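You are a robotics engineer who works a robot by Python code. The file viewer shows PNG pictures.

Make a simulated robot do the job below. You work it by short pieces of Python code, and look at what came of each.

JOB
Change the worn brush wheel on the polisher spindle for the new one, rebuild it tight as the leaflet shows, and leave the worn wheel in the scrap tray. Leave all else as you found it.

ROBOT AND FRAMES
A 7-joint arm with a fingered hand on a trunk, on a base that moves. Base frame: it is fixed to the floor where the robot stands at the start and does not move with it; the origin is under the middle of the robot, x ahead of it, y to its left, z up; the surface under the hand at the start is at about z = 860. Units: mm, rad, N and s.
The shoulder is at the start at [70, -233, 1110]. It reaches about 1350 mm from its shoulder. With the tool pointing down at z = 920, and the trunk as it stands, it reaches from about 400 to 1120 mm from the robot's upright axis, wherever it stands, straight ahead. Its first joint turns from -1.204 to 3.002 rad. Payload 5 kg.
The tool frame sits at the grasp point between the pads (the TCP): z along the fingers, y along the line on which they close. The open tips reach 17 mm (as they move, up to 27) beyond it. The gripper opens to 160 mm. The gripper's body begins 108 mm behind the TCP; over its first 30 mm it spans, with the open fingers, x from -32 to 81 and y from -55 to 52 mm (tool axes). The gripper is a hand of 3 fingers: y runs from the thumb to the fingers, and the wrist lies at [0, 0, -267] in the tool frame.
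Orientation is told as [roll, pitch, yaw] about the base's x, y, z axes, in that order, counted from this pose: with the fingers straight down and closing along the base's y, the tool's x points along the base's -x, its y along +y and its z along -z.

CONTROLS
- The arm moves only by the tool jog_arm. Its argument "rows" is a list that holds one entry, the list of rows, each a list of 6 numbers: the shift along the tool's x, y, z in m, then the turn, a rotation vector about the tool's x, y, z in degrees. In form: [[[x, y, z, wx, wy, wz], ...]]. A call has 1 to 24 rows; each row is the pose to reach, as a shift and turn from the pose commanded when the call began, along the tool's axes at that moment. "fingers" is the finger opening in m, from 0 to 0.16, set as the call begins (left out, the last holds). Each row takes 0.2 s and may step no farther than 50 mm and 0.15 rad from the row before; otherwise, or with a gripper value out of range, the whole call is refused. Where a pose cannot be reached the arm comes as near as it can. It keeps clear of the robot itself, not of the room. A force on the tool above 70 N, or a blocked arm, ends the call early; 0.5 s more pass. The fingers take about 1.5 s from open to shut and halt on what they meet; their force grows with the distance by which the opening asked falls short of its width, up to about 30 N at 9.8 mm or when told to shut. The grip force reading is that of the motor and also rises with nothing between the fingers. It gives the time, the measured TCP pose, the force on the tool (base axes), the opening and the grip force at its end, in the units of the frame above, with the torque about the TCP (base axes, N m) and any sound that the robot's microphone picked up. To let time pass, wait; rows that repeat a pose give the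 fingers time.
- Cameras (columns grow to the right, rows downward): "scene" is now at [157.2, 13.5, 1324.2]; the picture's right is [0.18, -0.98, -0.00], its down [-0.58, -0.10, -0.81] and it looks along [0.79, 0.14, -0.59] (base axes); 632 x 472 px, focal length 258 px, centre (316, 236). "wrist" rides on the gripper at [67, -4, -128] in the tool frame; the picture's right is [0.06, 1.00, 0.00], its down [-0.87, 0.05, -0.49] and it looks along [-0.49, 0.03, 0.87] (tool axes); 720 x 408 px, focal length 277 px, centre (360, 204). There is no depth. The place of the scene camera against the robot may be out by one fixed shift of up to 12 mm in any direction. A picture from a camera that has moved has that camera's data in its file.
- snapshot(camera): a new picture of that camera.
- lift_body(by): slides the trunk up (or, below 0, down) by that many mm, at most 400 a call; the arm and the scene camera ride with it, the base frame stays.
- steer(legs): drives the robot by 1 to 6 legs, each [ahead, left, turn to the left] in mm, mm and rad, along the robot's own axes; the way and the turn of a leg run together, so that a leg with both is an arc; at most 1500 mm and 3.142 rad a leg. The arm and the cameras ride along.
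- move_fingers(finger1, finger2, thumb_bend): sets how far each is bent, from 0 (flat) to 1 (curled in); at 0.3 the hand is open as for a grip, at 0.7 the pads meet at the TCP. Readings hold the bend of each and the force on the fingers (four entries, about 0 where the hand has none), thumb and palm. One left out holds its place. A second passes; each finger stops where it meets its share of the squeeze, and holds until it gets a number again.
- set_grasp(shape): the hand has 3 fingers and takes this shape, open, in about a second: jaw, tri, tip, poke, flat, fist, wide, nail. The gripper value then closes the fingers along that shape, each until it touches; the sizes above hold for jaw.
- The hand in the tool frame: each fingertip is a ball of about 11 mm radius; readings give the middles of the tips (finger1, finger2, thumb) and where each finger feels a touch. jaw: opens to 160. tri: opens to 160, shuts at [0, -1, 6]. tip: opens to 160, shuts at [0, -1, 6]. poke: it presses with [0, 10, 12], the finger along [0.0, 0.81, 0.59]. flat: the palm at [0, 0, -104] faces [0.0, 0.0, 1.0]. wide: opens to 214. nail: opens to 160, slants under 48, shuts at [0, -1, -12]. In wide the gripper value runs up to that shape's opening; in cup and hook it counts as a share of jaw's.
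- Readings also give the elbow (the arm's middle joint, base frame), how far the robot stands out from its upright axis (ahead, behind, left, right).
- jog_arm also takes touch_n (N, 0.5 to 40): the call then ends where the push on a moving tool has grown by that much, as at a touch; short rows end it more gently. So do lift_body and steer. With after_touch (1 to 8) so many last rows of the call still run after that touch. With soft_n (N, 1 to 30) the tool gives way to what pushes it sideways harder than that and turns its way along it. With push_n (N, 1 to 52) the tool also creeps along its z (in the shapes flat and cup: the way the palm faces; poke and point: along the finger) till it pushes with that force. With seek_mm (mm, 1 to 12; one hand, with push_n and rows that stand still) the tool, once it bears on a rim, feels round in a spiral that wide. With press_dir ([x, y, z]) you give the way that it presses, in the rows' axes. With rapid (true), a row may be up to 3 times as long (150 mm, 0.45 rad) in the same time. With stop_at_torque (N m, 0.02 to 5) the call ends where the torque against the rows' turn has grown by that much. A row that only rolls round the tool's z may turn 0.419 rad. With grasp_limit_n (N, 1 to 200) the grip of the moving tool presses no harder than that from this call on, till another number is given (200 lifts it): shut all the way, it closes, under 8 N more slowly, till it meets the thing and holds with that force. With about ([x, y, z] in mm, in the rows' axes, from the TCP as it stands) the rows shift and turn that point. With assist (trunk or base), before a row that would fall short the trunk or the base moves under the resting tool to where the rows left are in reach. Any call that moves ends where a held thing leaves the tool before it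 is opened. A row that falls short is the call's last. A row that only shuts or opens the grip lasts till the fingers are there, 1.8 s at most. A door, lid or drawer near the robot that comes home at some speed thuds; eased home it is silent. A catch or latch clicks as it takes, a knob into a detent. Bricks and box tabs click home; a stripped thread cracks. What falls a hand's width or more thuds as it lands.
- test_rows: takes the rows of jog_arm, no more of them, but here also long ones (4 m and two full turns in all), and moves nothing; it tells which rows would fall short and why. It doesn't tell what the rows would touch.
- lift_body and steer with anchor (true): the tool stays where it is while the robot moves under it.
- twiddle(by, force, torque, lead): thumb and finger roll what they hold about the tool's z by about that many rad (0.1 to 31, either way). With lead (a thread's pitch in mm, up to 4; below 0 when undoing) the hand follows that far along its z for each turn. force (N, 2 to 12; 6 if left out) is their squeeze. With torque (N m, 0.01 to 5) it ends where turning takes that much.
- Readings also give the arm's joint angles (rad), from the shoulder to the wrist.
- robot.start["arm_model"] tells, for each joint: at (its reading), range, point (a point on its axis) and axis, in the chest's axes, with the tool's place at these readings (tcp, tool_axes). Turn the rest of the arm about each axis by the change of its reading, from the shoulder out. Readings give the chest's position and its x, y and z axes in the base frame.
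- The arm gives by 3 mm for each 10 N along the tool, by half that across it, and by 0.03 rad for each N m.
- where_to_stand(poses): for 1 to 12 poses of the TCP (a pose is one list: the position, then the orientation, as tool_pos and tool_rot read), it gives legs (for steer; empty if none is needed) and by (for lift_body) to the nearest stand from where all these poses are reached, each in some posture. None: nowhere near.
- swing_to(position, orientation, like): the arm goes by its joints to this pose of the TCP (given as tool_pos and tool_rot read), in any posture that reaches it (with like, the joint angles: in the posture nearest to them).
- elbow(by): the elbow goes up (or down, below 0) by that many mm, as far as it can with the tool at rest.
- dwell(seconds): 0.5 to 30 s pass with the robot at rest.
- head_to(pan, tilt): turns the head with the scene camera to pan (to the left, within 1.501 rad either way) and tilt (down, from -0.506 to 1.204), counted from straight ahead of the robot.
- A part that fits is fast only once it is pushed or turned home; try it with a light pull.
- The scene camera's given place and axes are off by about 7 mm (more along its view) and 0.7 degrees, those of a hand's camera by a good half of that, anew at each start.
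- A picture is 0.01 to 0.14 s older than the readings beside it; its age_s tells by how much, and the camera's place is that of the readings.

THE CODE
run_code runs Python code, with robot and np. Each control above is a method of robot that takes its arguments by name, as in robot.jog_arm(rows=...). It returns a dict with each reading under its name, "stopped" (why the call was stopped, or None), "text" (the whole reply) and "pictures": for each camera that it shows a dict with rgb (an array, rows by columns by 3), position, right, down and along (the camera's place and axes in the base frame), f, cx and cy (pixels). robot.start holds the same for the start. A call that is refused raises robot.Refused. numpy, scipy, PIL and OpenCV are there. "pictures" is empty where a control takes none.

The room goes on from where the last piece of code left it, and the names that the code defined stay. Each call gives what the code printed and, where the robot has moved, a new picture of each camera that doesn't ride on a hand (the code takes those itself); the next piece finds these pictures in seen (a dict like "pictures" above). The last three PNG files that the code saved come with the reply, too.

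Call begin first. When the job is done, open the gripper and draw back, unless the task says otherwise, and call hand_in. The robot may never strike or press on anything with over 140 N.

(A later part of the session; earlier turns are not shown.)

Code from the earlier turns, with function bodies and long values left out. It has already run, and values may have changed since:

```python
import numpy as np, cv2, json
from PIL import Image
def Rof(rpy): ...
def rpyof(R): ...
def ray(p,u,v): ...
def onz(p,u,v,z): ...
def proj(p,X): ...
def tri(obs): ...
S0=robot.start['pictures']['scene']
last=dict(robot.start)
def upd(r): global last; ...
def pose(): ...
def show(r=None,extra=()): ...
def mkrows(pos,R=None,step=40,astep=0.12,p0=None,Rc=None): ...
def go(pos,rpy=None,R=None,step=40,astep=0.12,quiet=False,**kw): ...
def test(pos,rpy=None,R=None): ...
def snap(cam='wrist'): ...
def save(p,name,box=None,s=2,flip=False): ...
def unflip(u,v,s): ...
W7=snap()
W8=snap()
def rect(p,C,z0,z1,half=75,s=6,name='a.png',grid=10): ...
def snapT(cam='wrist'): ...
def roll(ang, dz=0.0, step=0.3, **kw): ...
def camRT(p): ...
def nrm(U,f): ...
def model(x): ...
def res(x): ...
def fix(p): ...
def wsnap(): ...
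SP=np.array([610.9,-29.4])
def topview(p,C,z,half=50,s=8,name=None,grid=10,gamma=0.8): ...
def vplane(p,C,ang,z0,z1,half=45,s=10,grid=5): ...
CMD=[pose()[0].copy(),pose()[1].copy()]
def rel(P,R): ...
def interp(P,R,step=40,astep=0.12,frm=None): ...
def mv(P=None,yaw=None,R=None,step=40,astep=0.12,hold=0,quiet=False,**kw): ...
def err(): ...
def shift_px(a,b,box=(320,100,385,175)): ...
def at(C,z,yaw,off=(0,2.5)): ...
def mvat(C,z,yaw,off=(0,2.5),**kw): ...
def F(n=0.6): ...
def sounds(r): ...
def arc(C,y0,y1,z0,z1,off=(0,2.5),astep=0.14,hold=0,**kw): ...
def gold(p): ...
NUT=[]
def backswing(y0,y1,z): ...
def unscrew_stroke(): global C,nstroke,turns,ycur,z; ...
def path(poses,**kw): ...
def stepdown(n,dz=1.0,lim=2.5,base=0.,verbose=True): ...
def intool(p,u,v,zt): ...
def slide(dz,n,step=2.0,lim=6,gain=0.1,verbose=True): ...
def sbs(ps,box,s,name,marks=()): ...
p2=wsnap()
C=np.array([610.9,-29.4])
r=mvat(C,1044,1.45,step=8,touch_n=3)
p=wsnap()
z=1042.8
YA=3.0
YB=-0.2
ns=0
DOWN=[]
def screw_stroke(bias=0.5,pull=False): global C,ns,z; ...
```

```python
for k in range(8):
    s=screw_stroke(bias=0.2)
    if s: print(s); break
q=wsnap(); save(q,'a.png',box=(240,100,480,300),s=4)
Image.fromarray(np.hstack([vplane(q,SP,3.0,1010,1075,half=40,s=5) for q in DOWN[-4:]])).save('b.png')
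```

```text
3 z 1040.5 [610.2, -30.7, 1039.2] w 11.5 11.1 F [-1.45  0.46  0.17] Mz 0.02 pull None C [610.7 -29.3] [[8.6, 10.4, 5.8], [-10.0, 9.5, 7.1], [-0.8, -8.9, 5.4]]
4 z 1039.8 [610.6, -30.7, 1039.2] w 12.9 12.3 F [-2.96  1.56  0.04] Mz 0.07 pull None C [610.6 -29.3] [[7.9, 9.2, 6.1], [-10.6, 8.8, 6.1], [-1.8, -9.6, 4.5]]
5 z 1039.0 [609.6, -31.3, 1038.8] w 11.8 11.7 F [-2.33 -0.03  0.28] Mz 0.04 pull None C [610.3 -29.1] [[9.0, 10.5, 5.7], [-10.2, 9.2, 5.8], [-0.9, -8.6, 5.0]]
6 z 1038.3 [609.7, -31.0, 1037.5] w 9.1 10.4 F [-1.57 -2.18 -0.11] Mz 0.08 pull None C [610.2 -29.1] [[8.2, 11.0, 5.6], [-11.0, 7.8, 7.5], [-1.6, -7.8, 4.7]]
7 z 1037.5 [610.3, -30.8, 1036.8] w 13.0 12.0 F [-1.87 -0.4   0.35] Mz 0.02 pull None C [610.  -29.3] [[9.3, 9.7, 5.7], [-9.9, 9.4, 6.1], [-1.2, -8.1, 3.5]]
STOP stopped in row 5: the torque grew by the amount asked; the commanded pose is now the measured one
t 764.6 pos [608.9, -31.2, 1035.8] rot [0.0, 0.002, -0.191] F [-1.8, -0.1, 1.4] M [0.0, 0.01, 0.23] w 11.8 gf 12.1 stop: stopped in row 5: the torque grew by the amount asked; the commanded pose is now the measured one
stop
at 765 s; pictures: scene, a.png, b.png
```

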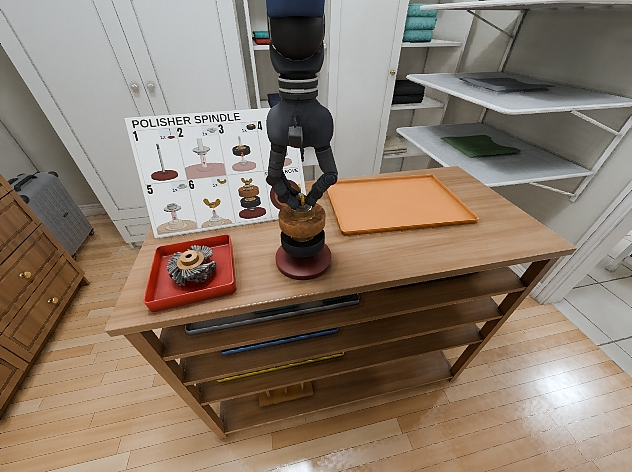

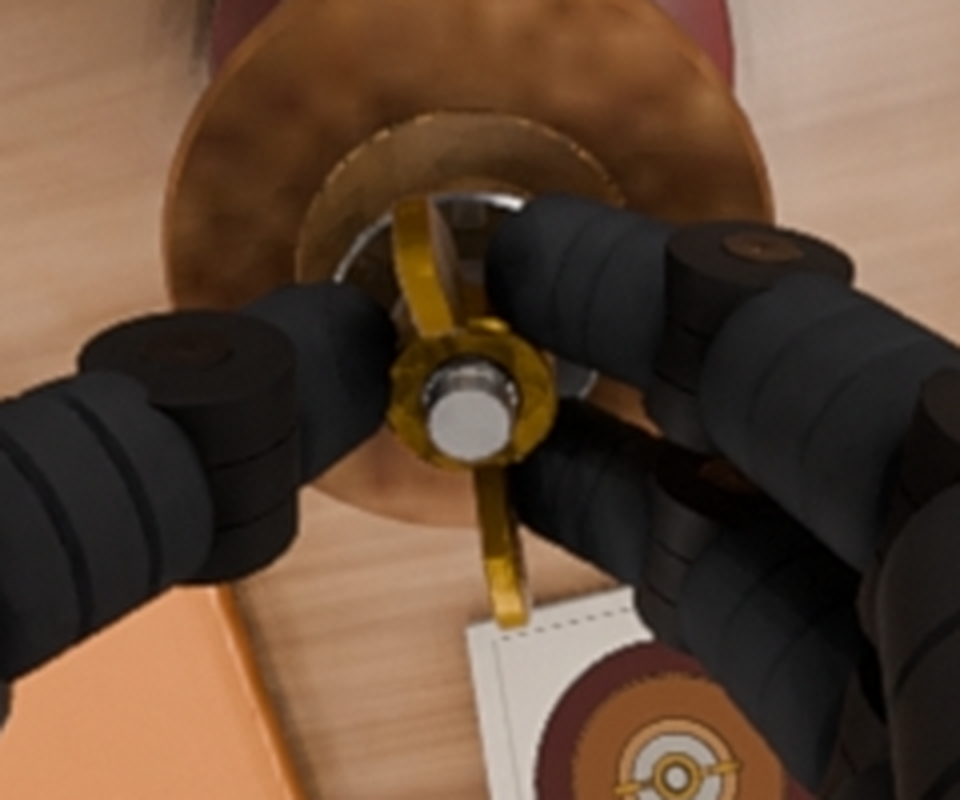

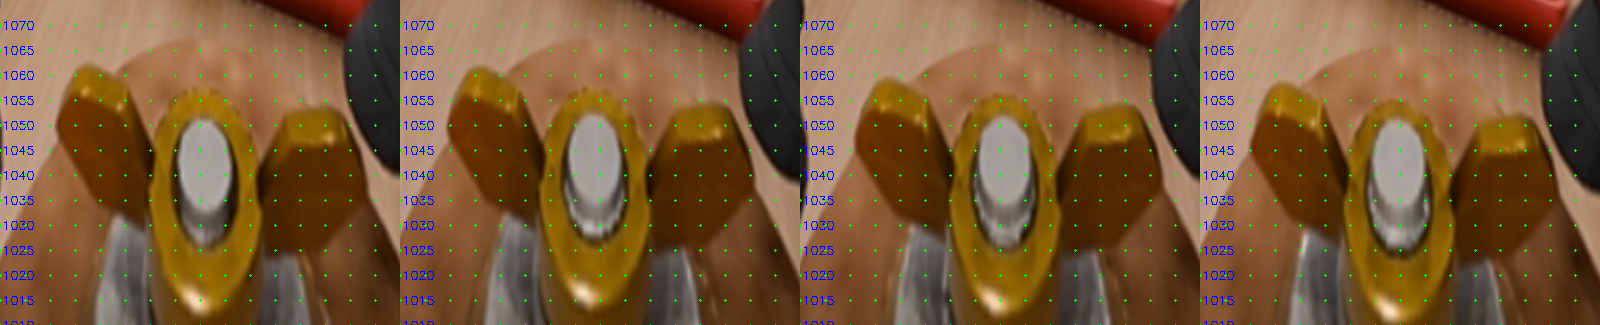

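```python
CMD[0],CMD[1]=pose()
yaw=last['tool_rot'][2]
C=(CMD[0]+CMD[1]@np.array([0,2.5,0]))[:2]; z=CMD[0][2]
r=mv(fingers=0.0,grasp_limit_n=28,hold=3); print(r['finger forces'],r['mean force'])
def wing_angle(p,zt=1049):
    im=topview(p,SP,zt,36,s=4,gamma=1,grid=100)
    hsv=cv2.cvtColor(im,cv2.COLOR_RGB2HSV)
    return im
TI=[]
for k in range(12):
    yaw-=0.05
    r=mvat(C,z,yaw,quiet=True,hold=2)
    f=np.array(r.get('mean force',r['force']))
    ms=[r['moment'][2]]+[upd(robot.dwell(seconds=0.5))['moment'][2]]
    print(round(yaw,3),r['tool_rot'][2],f,ms,r['finger forces'],r['grip_width'],sounds(r))
    TI.append(wsnap())
    if np.mean(ms)>0.47 or r['stopped'] or sounds(r): break
    C=C+np.clip(f[:2]*0.05,-.3,.3)
Image.fromarray(np.hstack([wing_angle(q) for q in TI[-5:]])).save('a.png')
```

```text
t 765.4 pos [608.7, -31.4, 1035.5] rot [0.0, 0.002, -0.189] F [-3.5, -1.1, 0.6] M [0.02, -0.02, 0.26] w 11.7 gf 27.8 stop: None
[11.0, 15.1, 0.0, 0.0, 25.7, 0.1] [-2.37, -0.82, 0.01]
-0.241 -0.232 [-2.17 -0.35  0.12] [0.28, 0.25] [11.1, 15.6, 0.0, 0.0, 25.5, 0.0] 11.7 []
-0.291 -0.286 [-2.57 -2.7   0.41] [0.34, 0.32] [11.0, 15.7, 0.0, 0.0, 27.8, 0.1] 11.6 []
-0.341 -0.33 [-2.47 -1.8  -0.02] [0.34, 0.35] [10.7, 16.8, 0.1, 0.0, 27.0, 0.0] 11.1 []
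-0.391 -0.383 [-1.69 -0.02  0.45] [0.32, 0.37] [10.8, 17.4, 0.0, 0.1, 26.8, 0.0] 11.1 []
-0.441 -0.431 [-1.73  0.    0.17] [0.37, 0.35] [10.8, 17.3, 0.0, 0.0, 25.9, 0.1] 11.0 []
-0.491 -0.477 [-3.9  -0.23 -0.28] [0.51, 0.48] [12.1, 18.9, 0.0, 0.0, 27.5, 0.0] 11.2 []
at 773 s; pictures: scene, a.png
```

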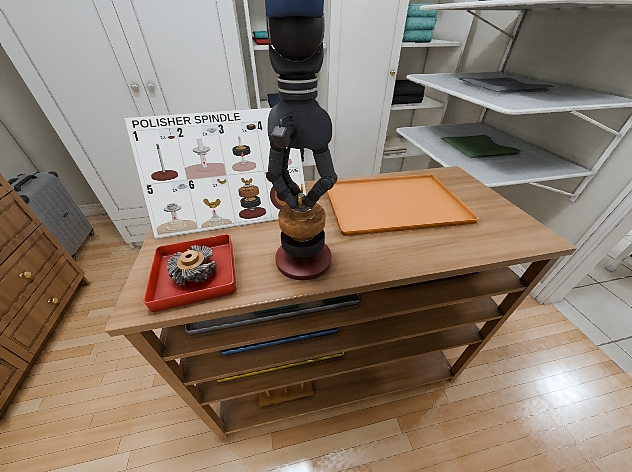

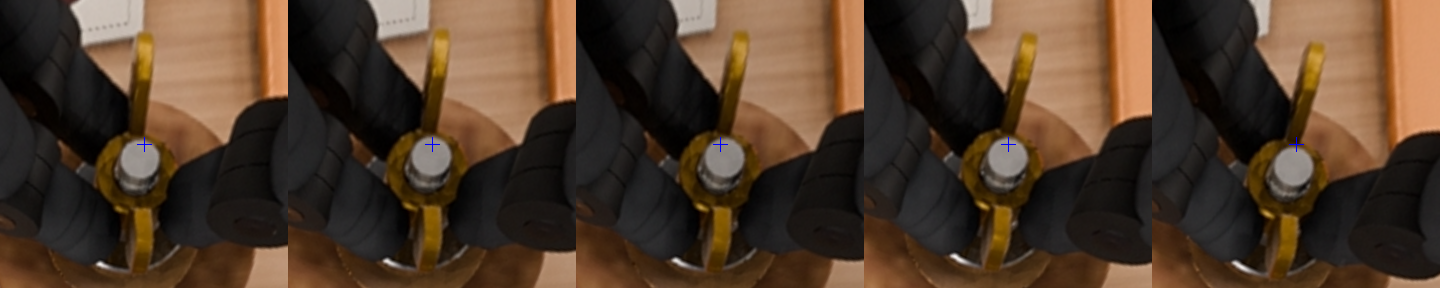

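```python
yaw-=0.03
r=mvat(C+[-0.2,0],z,yaw,quiet=True,hold=2)
ms=[r['moment'][2]]+[upd(robot.dwell(seconds=0.5))['moment'][2] for _ in range(2)]
print(round(yaw,3),r['tool_rot'][2],r.get('mean force'),ms,r['finger forces'],r['grip_width'],sounds(r))
TI.append(wsnap())
Image.fromarray(np.hstack([topview(q,SP,1049,38,s=7,grid=100) for q in TI[-3:]])).save('a.png')
```

```text
-0.521 -0.507 [-3.24, -0.23, -0.54] [0.48, 0.5, 0.53] [10.2, 19.6, 0.0, 0.0, 27.5, 0.1] 11.6 []
at 774 s; pictures: scene, a.png
```

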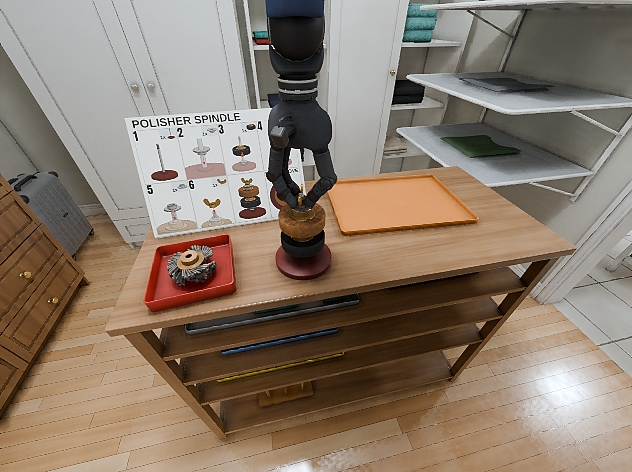

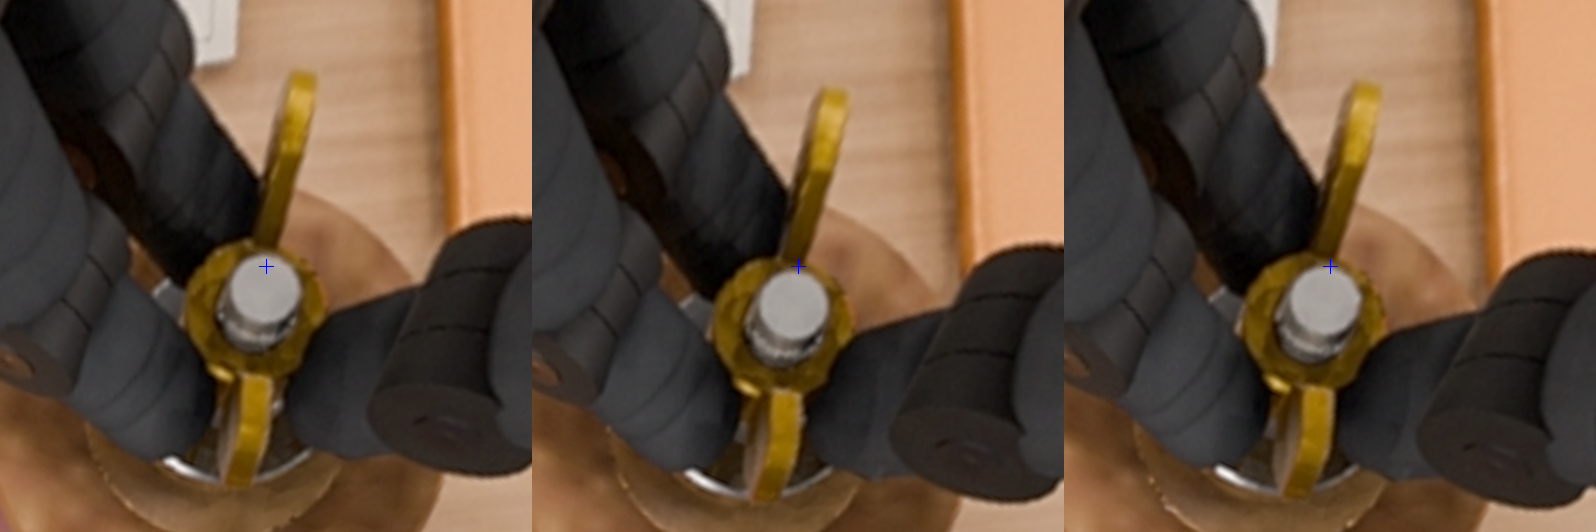

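```python
r=mv(fingers=0.05,hold=2); print(sounds(r))
r=mv([CMD[0][0],CMD[0][1],1125],step=12)
r=mv([600,-150,1125],yaw=0,fingers=0.16)
r=mv([605,-150,1080],R=Rof([0,-0.95,1.5]))
r=mv([605,-110,1010],step=25)
E7=wsnap()
r=mv([605,-125,928],step=20)
E8=wsnap()
r=mv([605,-150,1120],step=30)
rect(fix(W7),SP,940,1070,name='t1.png',s=6,half=60); rect(E7,SP,940,1070,name='t2.png',s=6,half=60)
rect(fix(W8),SP,850,1060,name='t3.png',s=5,half=72); rect(E8,SP,850,1060,name='t4.png',s=5,half=72)
A=[np.array(Image.open(f't{i}.png')) for i in (1,2,3,4)]
Image.fromarray(np.hstack(A[:2])).save('a.png'); Image.fromarray(np.hstack(A[2:])).save('b.png')
import os
for i in (1,2,3,4): os.remove(f't{i}.png')
```

```text
t 776.2 pos [607.7, -31.3, 1035.2] rot [-0.002, -0.001, -0.519] F [0.1, 0.6, 0.2] M [-0.02, -0.01, 0.0] w 49.5 gf 0.1 stop: None
[]
t 778.3 pos [607.6, -31.8, 1123.7] rot [-0.002, -0.001, -0.519] F [0.4, -0.1, 0.2] M [0.0, 0.03, 0.02] w 49.5 gf 0.0 stop: None
t 779.8 pos [597.4, -151.4, 1124.4] rot [0.001, -0.002, 0.001] F [0.3, 0.1, 0.0] M [0.04, -0.03, -0.04] w 158.7 gf 0.1 stop: None
t 783.9 pos [606.7, -148.2, 1079.8] rot [0.004, -0.951, 1.496] F [-0.4, -0.2, 0.7] M [0.04, 0.02, 0.0] w 159.6 gf 0.0 stop: None
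t 785.2 pos [605.2, -109.8, 1009.0] rot [0.004, -0.951, 1.496] F [0.9, -0.5, 0.2] M [0.0, 0.0, 0.03] w 159.6 gf 0.1 stop: None
t 786.6 pos [605.4, -123.8, 926.4] rot [0.002, -0.951, 1.497] F [-0.9, 0.6, 0.0] M [0.01, 0.0, 0.03] w 159.6 gf 0.1 stop: None
t 788.4 pos [605.2, -150.0, 1121.0] rot [0.004, -0.949, 1.496] F [0.7, -0.1, 0.3] M [-0.02, -0.02, -0.01] w 159.6 gf 0.0 stop: None
at 788 s; pictures: scene, a.png, b.png
```

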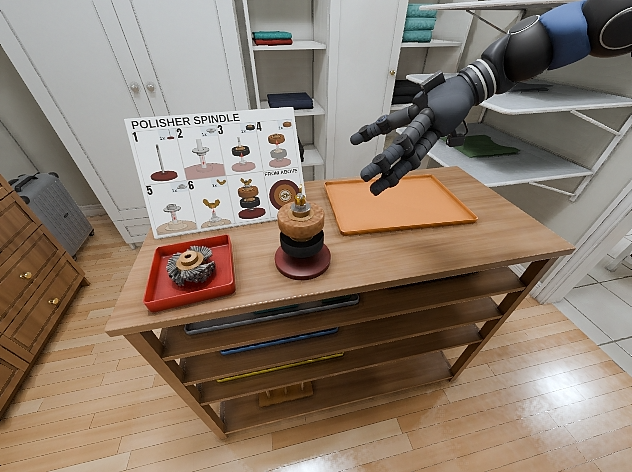

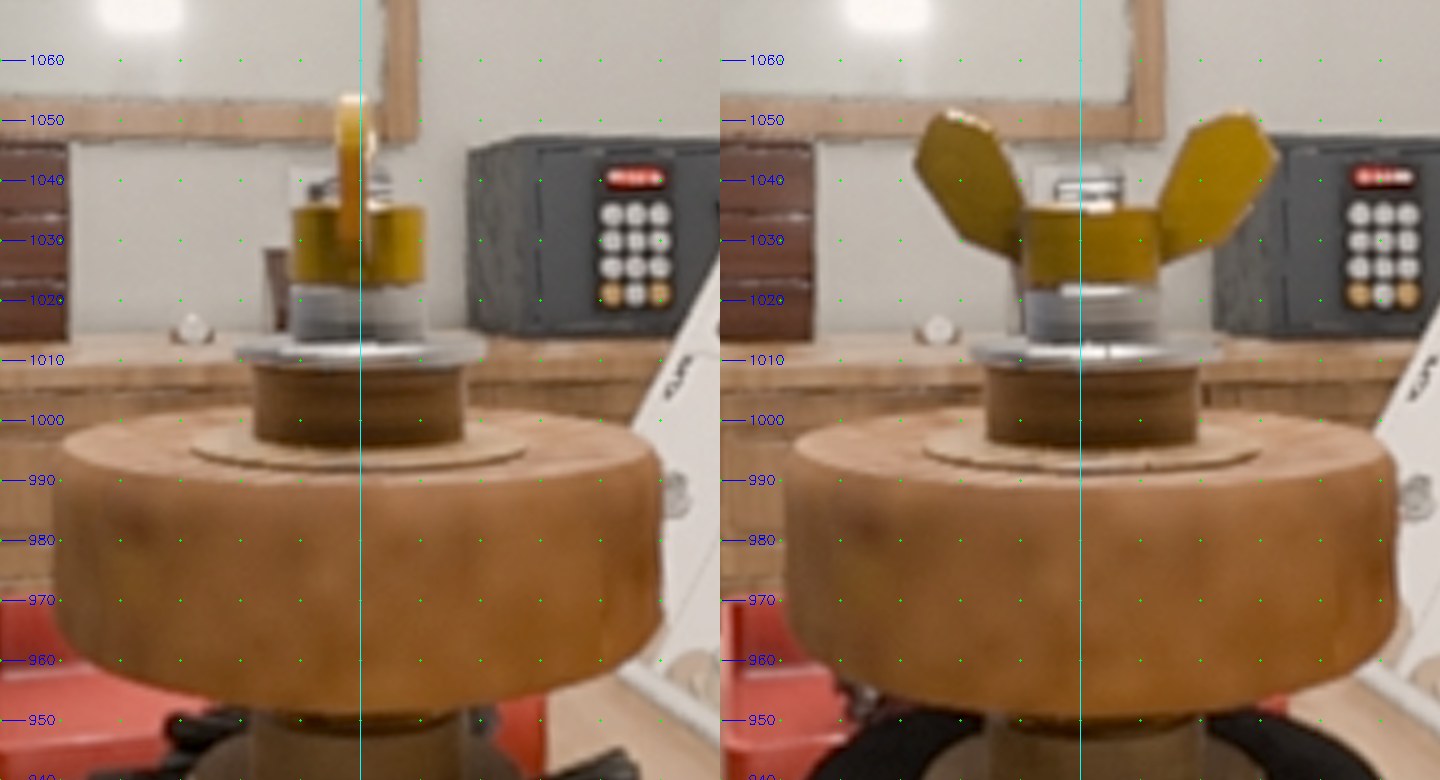

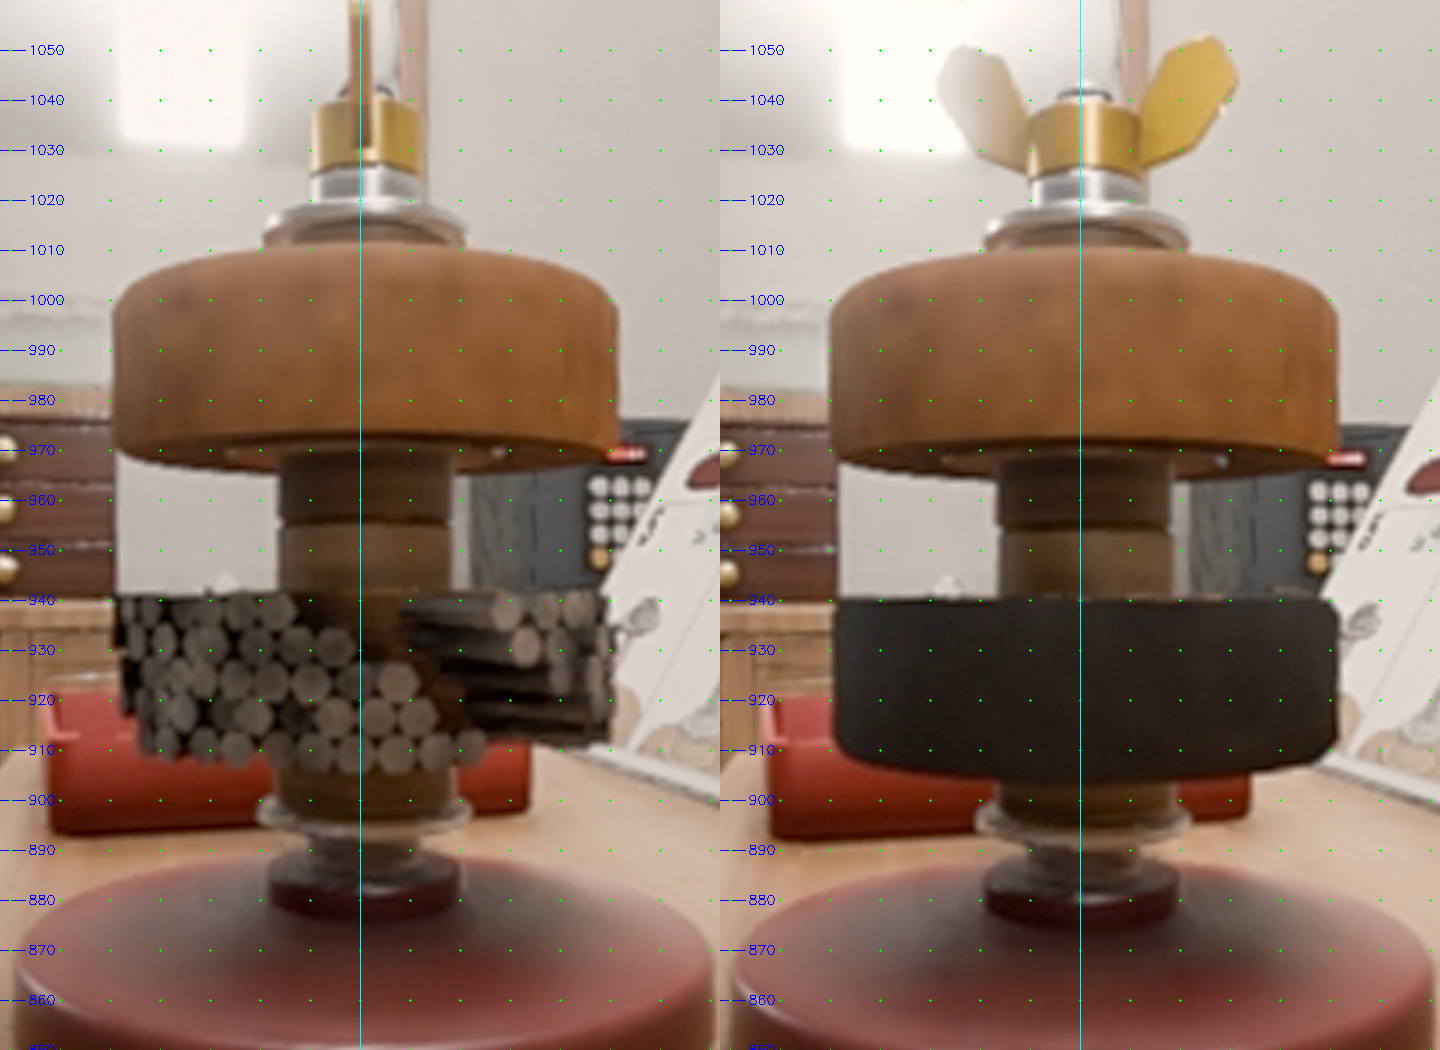

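```python
r=mv([620,-220,1180],yaw=0)
upd(robot.head_to(pan=0.176,tilt=0.63))
upd(robot.dwell(seconds=2))
SE=snap('scene')
Image.fromarray(np.vstack([cv2.resize(q['rgb'][120:330,190:610],None,fx=3,fy=3,interpolation=cv2.INTER_CUBIC) for q in (S0,SE)])).save('a.png')
```

```text
t 791.9 pos [620.0, -220.0, 1181.6] rot [-0.002, 0.001, -0.003] F [0.0, -0.1, -0.3] M [-0.03, 0.01, 0.01] w 159.6 gf 0.1 stop: None
at 795 s; pictures: scene, a.png
```

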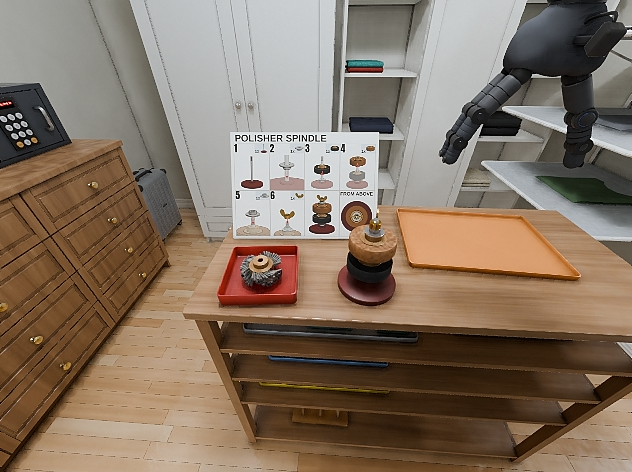

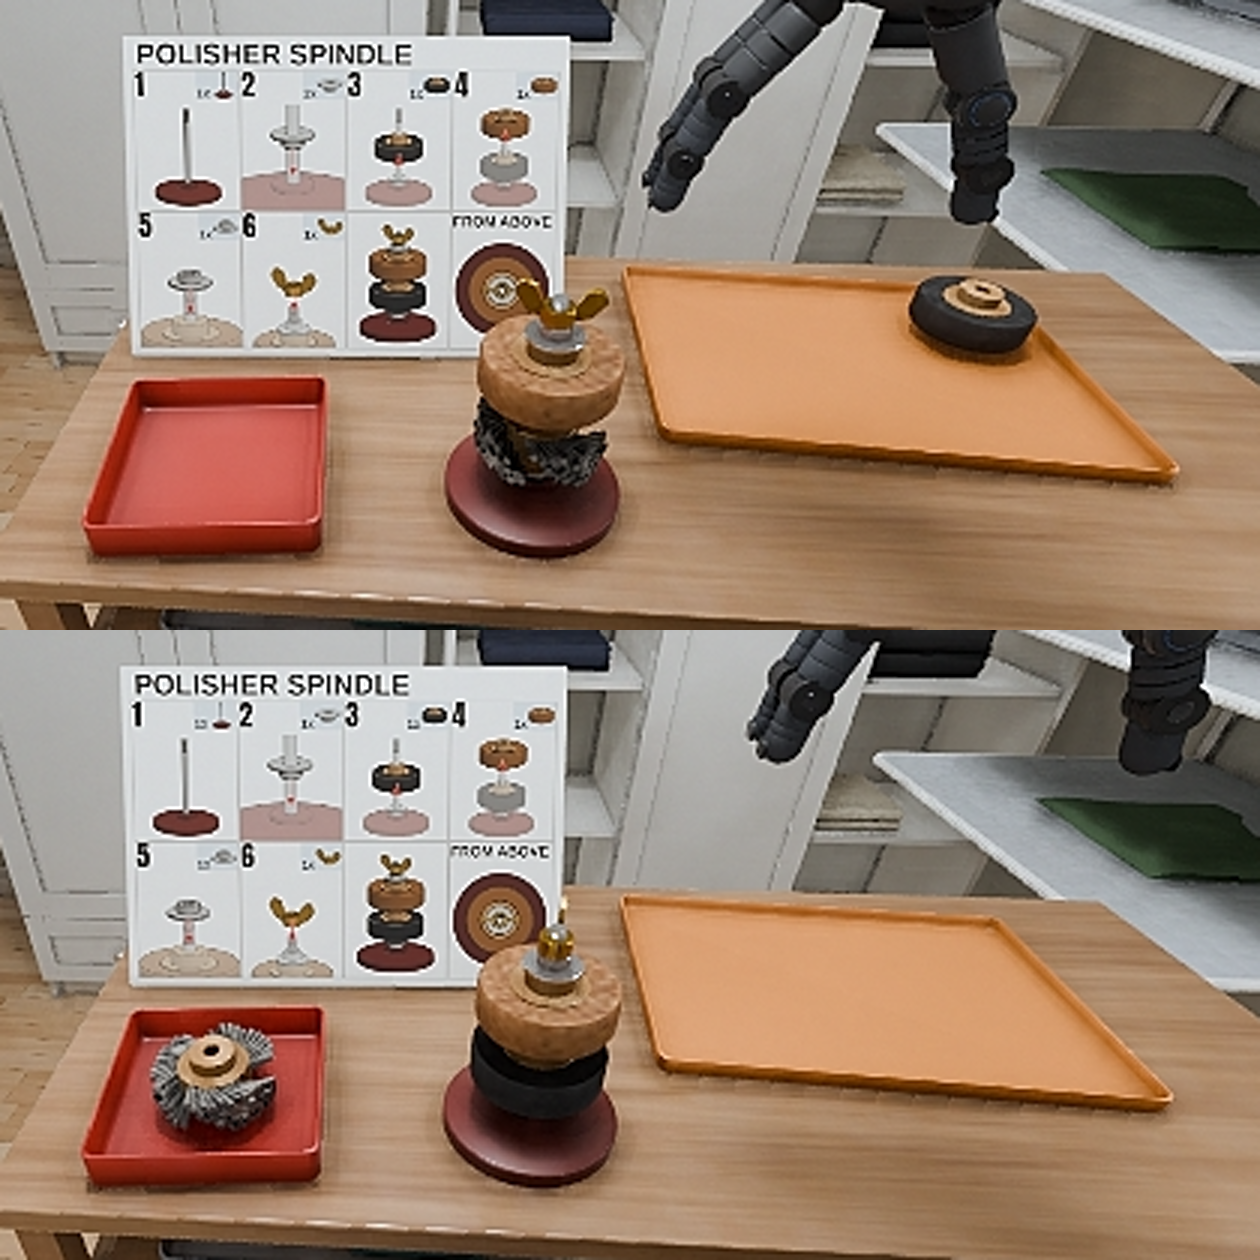

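Request:
hand_in()

```text
Handed in.
```

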